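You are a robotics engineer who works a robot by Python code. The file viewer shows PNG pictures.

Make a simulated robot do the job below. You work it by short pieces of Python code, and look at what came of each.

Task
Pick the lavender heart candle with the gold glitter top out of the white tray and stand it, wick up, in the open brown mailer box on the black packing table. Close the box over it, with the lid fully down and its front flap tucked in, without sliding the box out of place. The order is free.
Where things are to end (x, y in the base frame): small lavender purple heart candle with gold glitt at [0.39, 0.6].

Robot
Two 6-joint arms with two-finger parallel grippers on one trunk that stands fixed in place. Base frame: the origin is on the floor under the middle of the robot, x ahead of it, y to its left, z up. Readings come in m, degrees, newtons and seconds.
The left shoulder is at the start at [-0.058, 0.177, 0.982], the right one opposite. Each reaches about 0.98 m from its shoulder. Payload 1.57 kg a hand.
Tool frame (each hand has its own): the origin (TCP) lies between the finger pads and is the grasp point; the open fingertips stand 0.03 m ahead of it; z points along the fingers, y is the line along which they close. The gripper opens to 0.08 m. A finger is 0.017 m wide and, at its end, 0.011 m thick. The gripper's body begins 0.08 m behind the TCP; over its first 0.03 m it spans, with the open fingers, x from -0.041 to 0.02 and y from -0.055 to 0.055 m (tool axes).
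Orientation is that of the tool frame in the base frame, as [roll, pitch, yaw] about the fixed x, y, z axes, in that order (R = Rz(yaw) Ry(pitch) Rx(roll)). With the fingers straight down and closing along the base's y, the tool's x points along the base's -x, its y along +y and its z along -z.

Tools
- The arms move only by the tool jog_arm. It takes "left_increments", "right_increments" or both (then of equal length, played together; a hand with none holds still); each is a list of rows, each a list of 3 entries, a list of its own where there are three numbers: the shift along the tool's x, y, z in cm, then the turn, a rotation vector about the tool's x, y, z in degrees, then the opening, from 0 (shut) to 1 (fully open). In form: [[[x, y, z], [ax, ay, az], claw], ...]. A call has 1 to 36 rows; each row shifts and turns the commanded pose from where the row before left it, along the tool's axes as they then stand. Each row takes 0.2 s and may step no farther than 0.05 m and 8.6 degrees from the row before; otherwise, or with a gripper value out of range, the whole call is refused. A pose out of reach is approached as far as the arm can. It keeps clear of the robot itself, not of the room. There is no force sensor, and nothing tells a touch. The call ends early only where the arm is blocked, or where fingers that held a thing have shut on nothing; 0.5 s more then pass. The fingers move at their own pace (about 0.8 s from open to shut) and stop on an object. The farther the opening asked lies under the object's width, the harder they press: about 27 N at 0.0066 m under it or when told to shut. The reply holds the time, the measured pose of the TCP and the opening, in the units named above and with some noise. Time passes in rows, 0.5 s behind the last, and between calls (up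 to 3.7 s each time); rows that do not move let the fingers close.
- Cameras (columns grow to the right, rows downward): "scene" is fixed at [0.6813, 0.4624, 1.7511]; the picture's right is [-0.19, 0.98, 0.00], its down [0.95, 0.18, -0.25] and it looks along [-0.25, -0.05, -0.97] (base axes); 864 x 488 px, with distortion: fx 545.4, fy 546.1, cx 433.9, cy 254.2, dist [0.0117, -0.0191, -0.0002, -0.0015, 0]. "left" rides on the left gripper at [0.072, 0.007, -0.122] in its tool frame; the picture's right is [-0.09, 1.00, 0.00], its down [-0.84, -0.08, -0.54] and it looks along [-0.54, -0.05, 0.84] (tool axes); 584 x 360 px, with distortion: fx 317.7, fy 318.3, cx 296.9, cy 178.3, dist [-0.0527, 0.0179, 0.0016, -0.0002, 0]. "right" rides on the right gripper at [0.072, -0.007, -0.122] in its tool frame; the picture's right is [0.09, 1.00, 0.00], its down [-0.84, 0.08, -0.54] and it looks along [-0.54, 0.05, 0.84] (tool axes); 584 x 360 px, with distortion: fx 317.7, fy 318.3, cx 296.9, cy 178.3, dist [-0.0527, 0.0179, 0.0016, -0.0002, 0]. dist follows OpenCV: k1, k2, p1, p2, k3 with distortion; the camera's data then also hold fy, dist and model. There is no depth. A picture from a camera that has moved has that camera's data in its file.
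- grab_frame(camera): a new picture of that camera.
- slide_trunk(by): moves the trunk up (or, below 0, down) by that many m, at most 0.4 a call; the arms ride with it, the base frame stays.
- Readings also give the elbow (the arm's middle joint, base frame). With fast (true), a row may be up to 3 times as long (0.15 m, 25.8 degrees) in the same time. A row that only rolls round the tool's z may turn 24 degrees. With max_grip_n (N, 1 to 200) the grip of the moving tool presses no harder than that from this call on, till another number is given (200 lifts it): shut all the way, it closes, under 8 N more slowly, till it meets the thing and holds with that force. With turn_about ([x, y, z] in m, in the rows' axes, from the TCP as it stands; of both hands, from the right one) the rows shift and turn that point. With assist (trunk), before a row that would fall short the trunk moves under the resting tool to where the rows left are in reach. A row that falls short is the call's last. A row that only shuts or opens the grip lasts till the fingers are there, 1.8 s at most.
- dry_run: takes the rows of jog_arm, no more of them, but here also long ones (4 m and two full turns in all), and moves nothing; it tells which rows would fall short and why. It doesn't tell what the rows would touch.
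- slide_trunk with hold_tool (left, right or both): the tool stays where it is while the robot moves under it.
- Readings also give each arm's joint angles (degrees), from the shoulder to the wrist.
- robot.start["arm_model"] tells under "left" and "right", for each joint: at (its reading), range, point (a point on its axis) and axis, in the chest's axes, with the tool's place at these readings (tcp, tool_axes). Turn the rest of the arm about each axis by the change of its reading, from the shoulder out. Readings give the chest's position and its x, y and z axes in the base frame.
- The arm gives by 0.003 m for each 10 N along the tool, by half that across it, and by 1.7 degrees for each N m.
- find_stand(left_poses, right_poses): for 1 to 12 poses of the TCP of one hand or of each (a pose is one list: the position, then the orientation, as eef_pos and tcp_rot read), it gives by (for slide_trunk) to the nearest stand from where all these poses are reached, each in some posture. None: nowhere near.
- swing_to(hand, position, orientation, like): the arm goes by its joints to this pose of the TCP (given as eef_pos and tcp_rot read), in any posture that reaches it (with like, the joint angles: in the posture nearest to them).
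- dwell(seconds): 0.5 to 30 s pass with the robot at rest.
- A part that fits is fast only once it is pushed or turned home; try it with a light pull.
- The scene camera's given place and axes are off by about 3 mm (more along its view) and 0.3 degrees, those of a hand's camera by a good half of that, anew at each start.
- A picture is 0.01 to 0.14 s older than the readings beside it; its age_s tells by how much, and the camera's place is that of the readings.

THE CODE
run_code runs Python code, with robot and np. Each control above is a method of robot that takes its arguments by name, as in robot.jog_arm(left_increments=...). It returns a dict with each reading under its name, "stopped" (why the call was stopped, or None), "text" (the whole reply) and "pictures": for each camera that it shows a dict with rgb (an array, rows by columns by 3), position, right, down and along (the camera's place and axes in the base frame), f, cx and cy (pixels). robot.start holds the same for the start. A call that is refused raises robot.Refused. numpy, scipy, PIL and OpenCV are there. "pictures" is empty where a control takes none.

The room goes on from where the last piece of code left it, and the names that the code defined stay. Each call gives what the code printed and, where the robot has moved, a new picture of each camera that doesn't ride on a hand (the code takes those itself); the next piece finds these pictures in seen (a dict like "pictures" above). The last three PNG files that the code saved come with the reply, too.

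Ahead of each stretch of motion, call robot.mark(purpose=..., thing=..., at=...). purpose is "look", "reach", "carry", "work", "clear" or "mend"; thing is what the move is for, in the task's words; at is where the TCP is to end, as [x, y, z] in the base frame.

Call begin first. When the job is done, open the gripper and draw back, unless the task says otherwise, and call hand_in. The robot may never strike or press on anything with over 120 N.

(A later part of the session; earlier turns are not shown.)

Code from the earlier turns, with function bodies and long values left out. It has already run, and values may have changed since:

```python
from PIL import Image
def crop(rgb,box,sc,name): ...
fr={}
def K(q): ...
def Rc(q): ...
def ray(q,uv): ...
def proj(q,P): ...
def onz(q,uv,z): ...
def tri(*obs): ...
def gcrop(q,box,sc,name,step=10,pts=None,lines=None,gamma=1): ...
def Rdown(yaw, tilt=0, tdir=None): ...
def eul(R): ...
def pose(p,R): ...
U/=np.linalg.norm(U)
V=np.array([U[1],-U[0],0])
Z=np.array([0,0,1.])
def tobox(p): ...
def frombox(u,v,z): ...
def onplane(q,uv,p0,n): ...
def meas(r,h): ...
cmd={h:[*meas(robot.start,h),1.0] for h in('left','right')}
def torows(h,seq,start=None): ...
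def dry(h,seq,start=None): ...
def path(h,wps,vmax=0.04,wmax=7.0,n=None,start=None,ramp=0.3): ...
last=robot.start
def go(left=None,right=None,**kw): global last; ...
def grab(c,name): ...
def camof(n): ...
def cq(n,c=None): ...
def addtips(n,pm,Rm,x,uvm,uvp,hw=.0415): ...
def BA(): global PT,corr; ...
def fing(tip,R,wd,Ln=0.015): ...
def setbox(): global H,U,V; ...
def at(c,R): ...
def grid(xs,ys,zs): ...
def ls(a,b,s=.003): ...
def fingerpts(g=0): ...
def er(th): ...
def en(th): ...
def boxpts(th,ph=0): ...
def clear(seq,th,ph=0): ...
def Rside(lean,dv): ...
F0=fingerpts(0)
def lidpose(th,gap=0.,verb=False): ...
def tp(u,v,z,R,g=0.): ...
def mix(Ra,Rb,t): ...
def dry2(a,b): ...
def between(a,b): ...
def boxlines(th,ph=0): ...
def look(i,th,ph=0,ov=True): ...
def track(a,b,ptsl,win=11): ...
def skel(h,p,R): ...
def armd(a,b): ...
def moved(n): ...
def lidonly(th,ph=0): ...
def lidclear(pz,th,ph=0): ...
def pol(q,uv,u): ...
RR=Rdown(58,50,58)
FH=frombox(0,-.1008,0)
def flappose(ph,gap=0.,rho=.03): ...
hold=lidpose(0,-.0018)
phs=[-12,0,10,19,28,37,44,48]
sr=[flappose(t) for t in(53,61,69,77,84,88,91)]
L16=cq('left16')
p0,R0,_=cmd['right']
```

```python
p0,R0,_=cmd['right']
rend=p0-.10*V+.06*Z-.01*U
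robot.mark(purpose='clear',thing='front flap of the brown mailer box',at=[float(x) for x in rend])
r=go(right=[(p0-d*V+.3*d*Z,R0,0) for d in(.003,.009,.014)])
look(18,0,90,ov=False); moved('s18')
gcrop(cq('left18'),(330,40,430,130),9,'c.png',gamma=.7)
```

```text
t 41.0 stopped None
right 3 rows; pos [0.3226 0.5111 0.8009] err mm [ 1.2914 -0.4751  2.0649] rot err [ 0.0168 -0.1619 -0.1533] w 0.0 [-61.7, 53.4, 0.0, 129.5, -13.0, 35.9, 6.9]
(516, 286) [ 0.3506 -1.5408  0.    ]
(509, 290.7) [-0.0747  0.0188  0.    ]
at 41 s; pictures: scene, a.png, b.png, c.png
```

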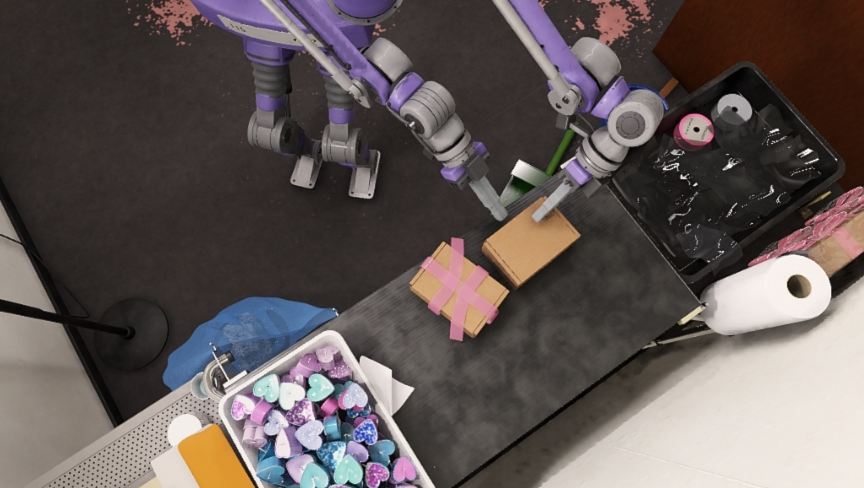

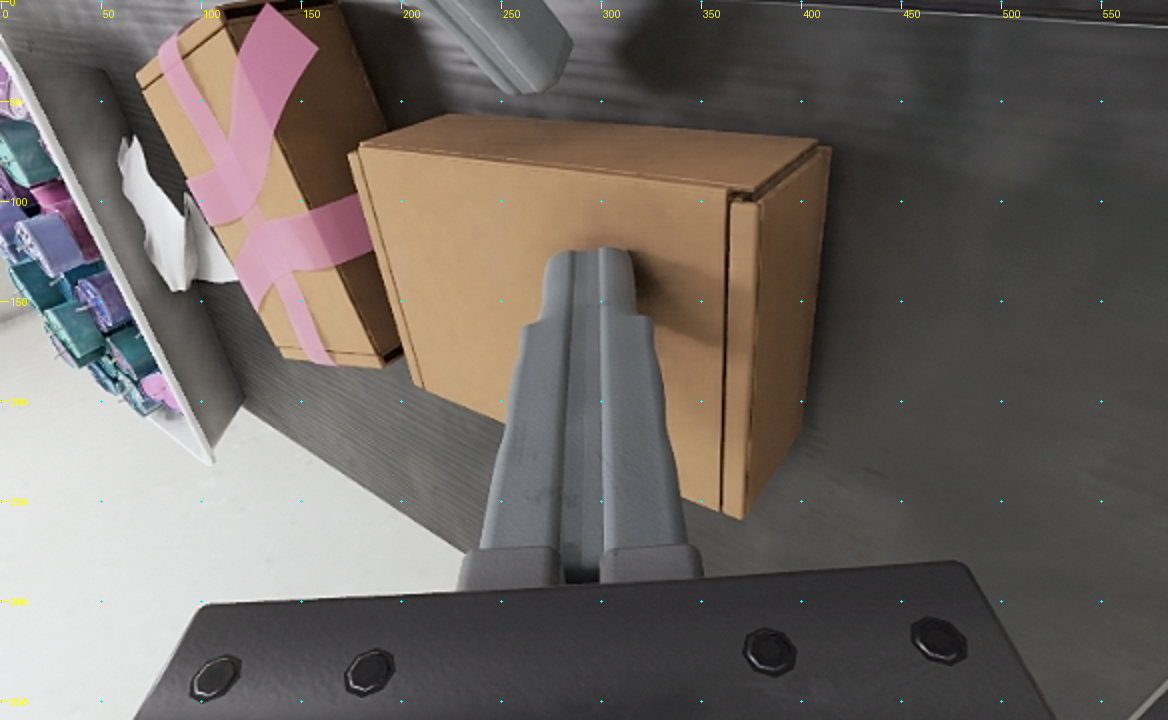

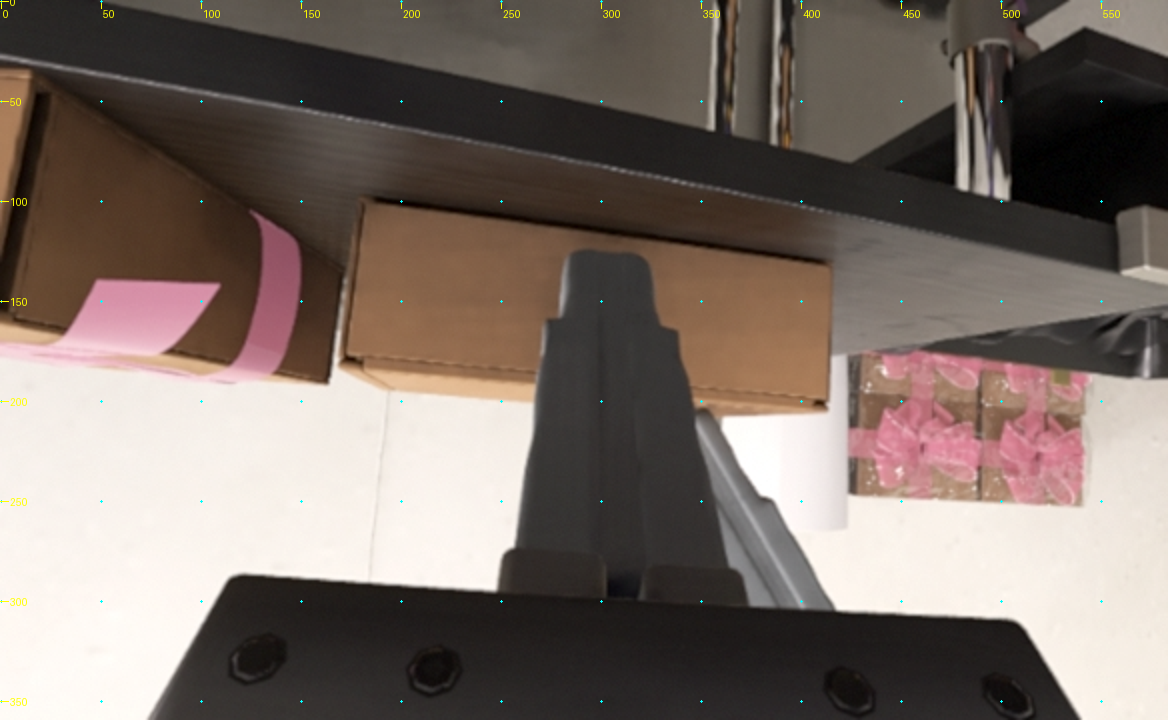

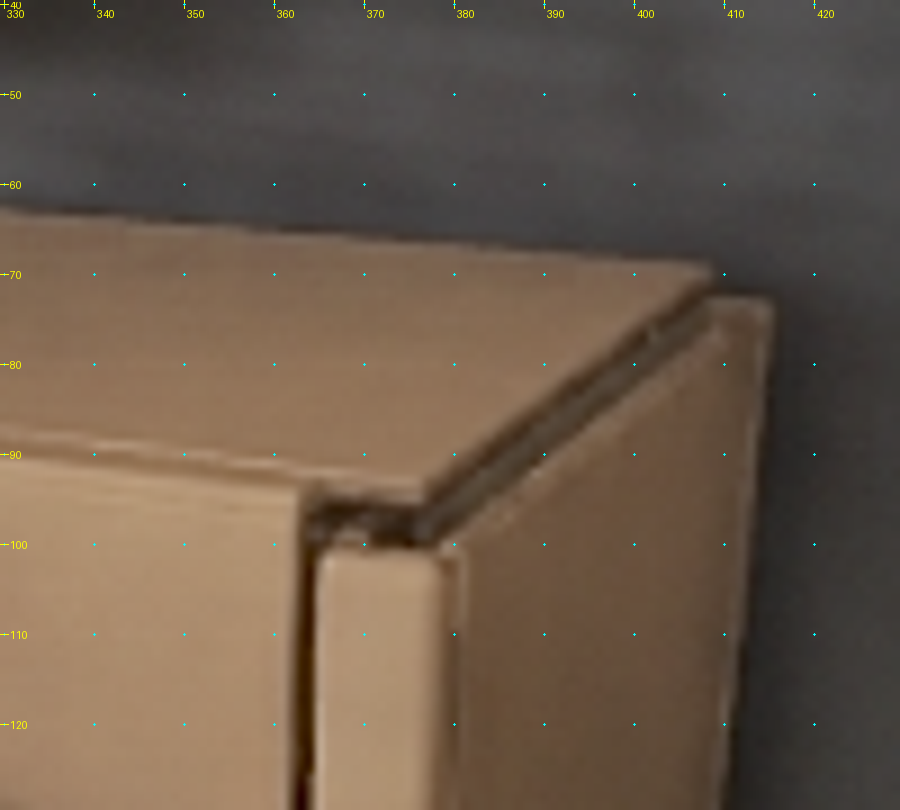

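```python
pl,Rl,_=cmd['left']
sl=path('left',[(pl+.025*Z,Rl,0),(pl+.11*Z+.035*U,Rl,1)],n=8)
sr=path('right',[(rend-.02*V,cmd['right'][1],1)],n=8)
d=dry2(sl,sr); print(d,between(sl,sr),[round(armd(a,b),3) for a,b in zip(sl,sr)]); print(np.round(clear(sl,0,90)*1e3))
if d.startswith('every'):
    robot.mark(purpose='clear',thing='brown mailer box',at=[float(x) for x in sl[-1][0]])
    r=go(left=sl,right=sr)
    look(19,0,90,ov=False); moved('s19')
    gcrop(cq('s19'),(450,150,660,305),5,'c.png',lines=boxlines(0,90)[:1])
```

```text
every row is in reach [0.0677 0.0809 0.1006 0.1206 0.1425 0.1656 0.1805 0.1856] [np.float64(0.166), np.float64(0.165), np.float64(0.163), np.float64(0.162), np.float64(0.16), np.float64(0.159), np.float64(0.158), np.float64(0.158)]
[[  4.  17.  33.  47.  60.  75.  86.  90.]
 [ 91. 102. 119. 138. 158. 180. 194. 199.]]
t 43.0 stopped None
left 8 rows; pos [0.2977 0.6225 0.9474] err mm [-0.4083 -1.1309 -0.8128] rot err [0.1946 0.2283 0.0761] w 0.0799 [66.0, 31.6, 0.0, 110.0, 41.2, 96.5, -15.8]
right 8 rows; pos [0.261  0.4237 0.8574] err mm [ 0.8924 -0.7521  2.7649] rot err [0.1871 0.11   0.03  ] w 0.0774 [-63.8, 34.7, 0.0, 137.3, -15.6, 36.5, 10.4]
(516, 286) [ 0.1114 -1.2013  0.    ]
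(509, 290.7) [-0.07    0.0423  0.    ]
at 43 s; pictures: scene, a.png, b.png, c.png
```

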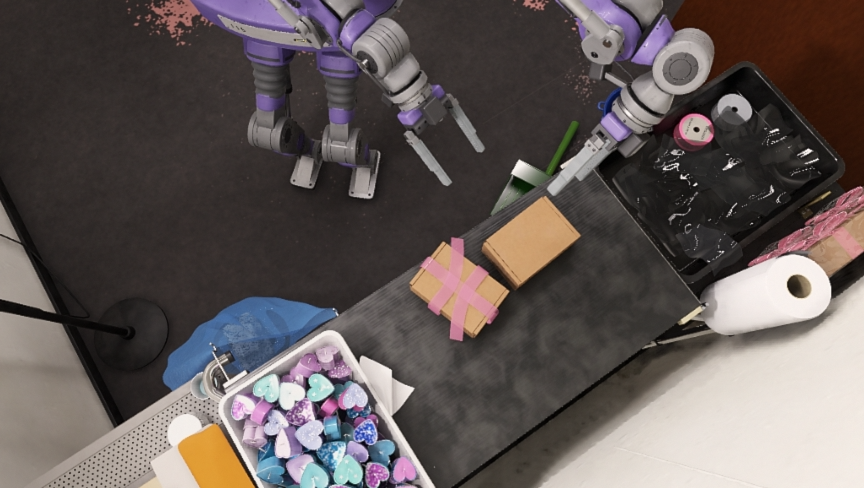

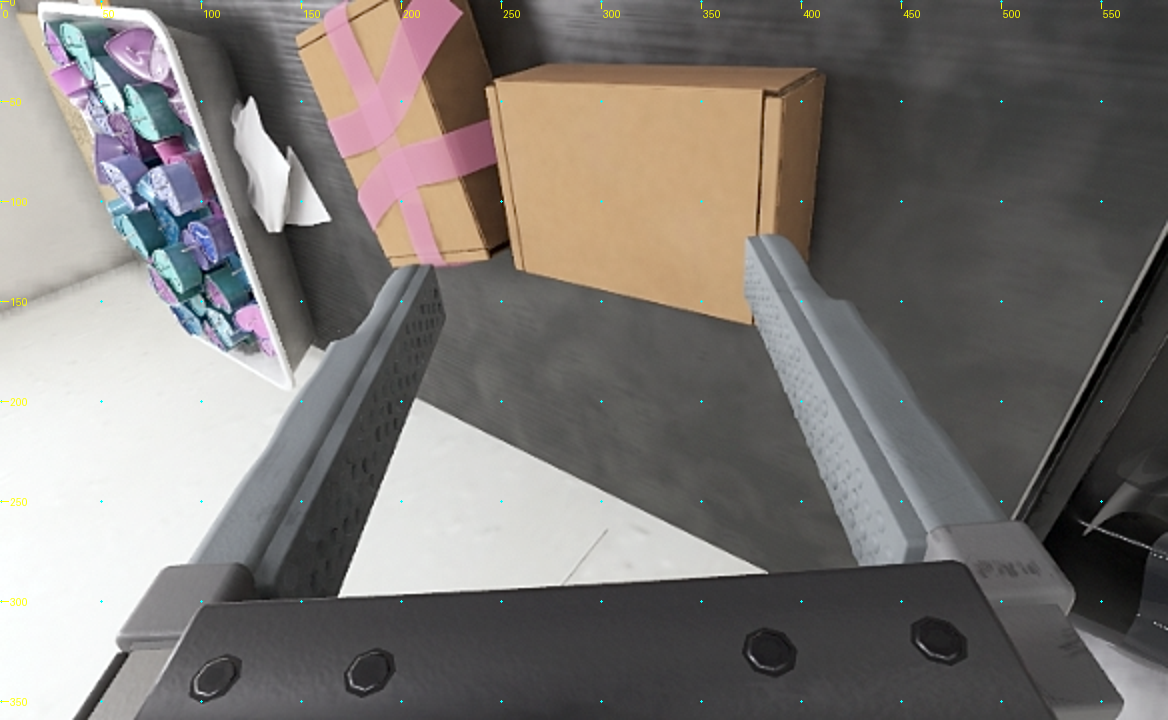

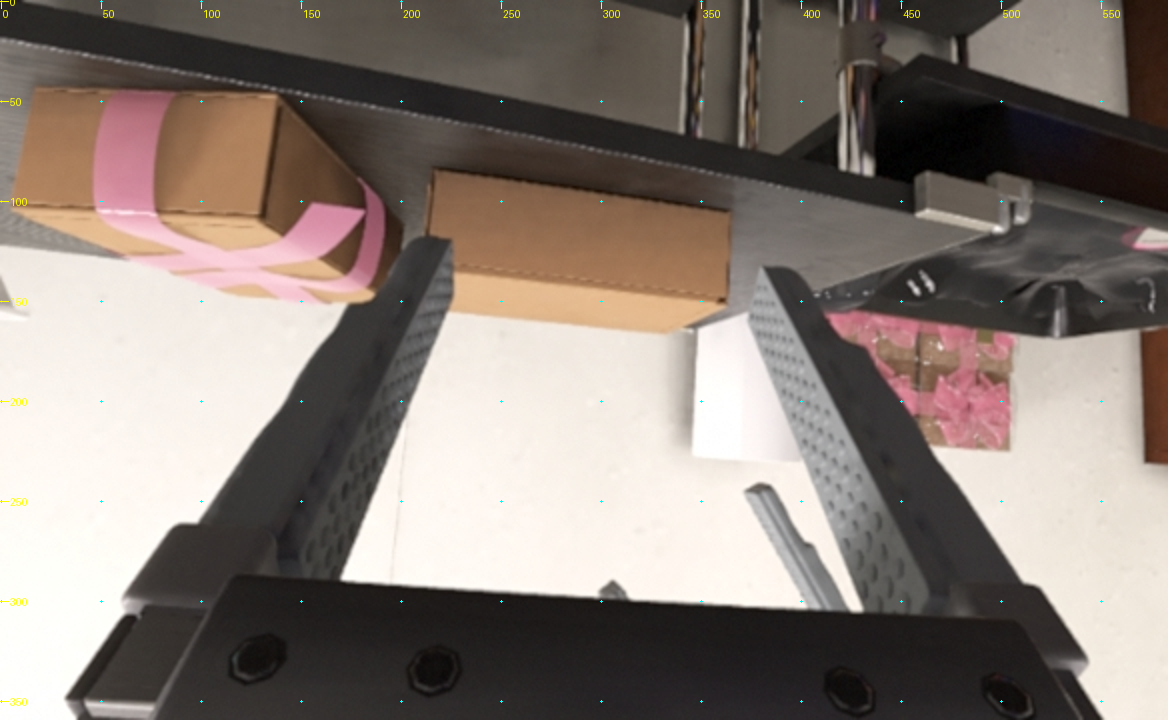

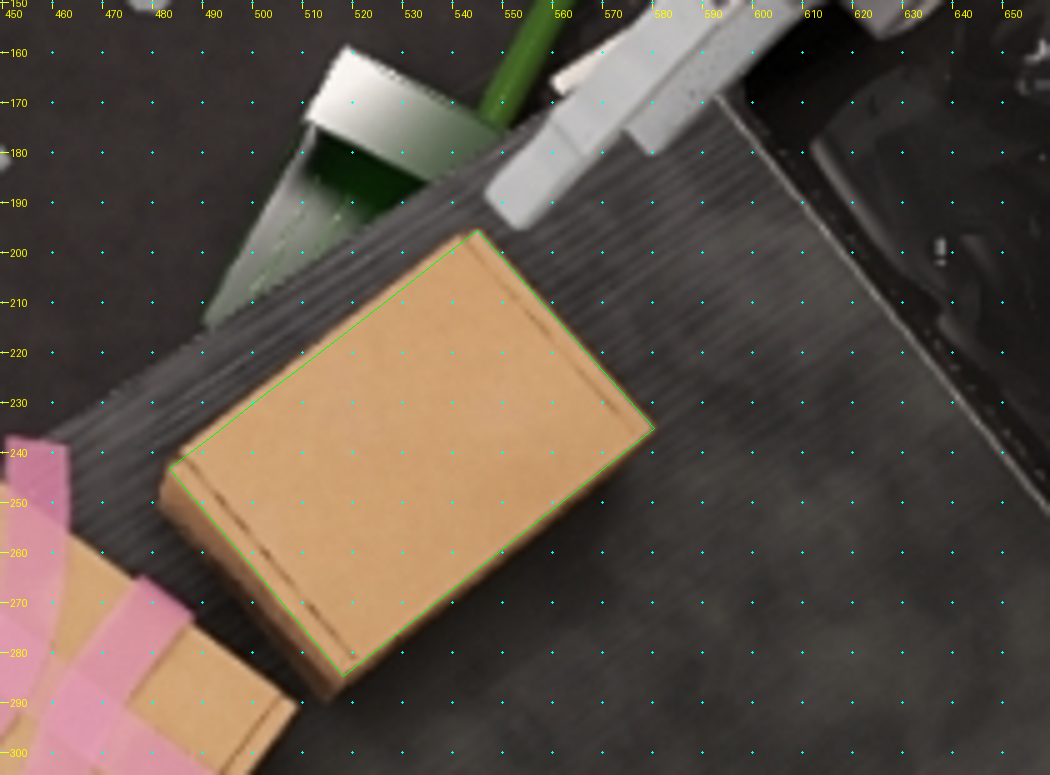

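```python
grab('left','left20'); grab('scene','s20')
gcrop(cq('left20'),(230,20,425,170),6,'a.png',step=50)
a=Image.fromarray(np.hstack([fr[n]['rgb'][320:488,210:450] for n in('s0','s20')])); a.resize((a.width*3,a.height*3),Image.LANCZOS).save('b.png')
L20=cq('left20')
print(track('left19','left20',[(382,45),(409,34),(248,40)])-np.array([(382,45),(409,34),(248,40)]))
```

```text
[[-0.0628  0.1098]
 [-0.3707  0.0954]
 [ 0.1436  0.1283]]
at 43 s; pictures: a.png, b.png
```

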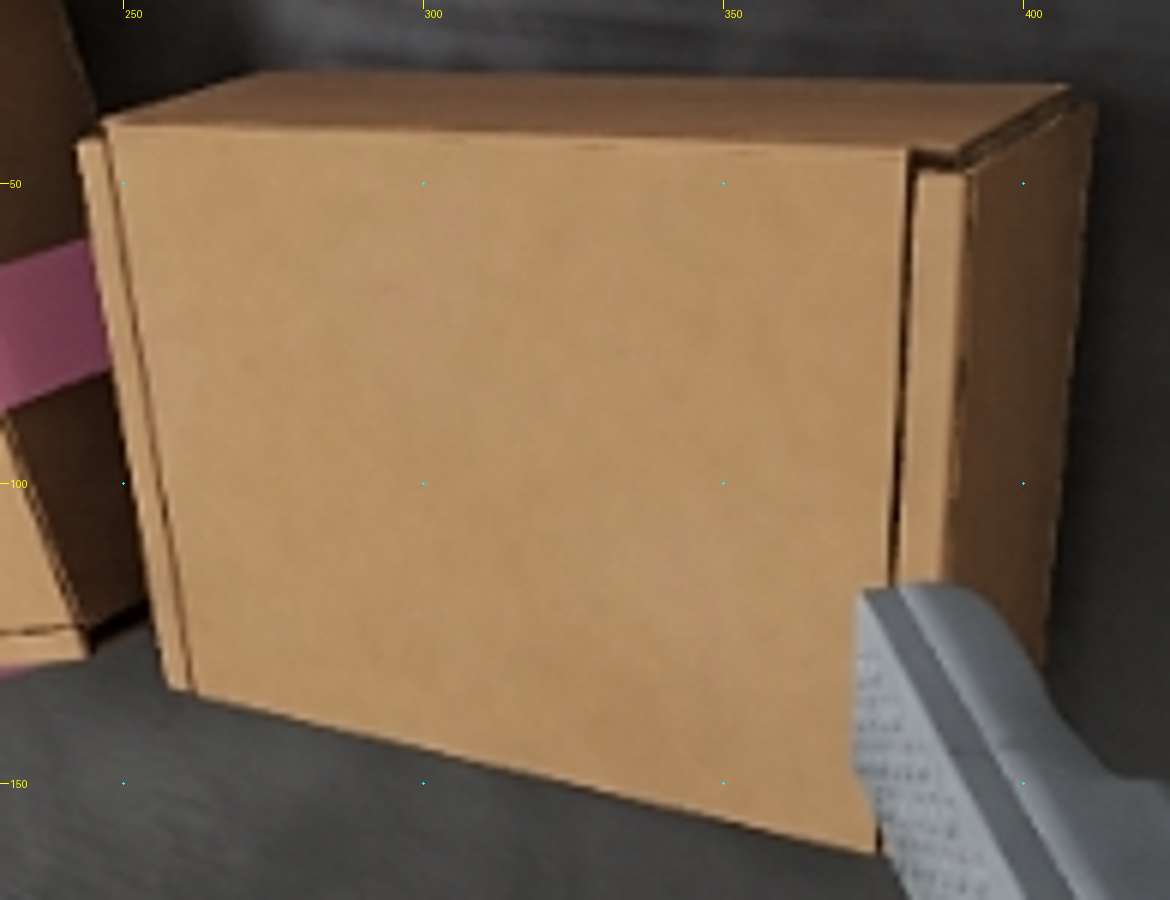

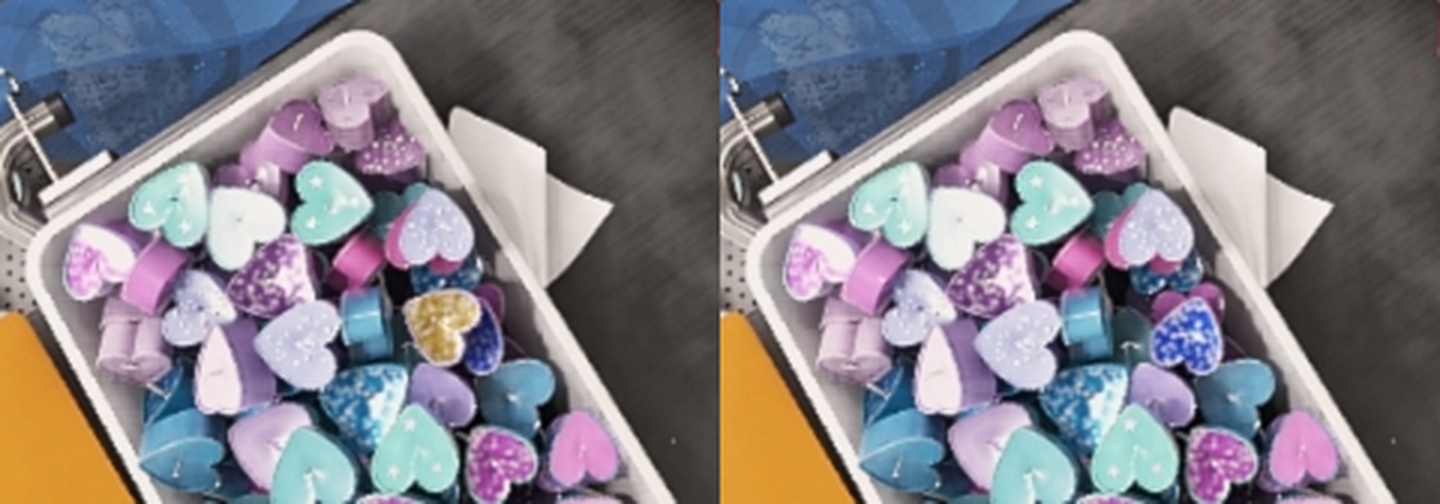

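Request:
hand_in()

```text
Handed in.
```

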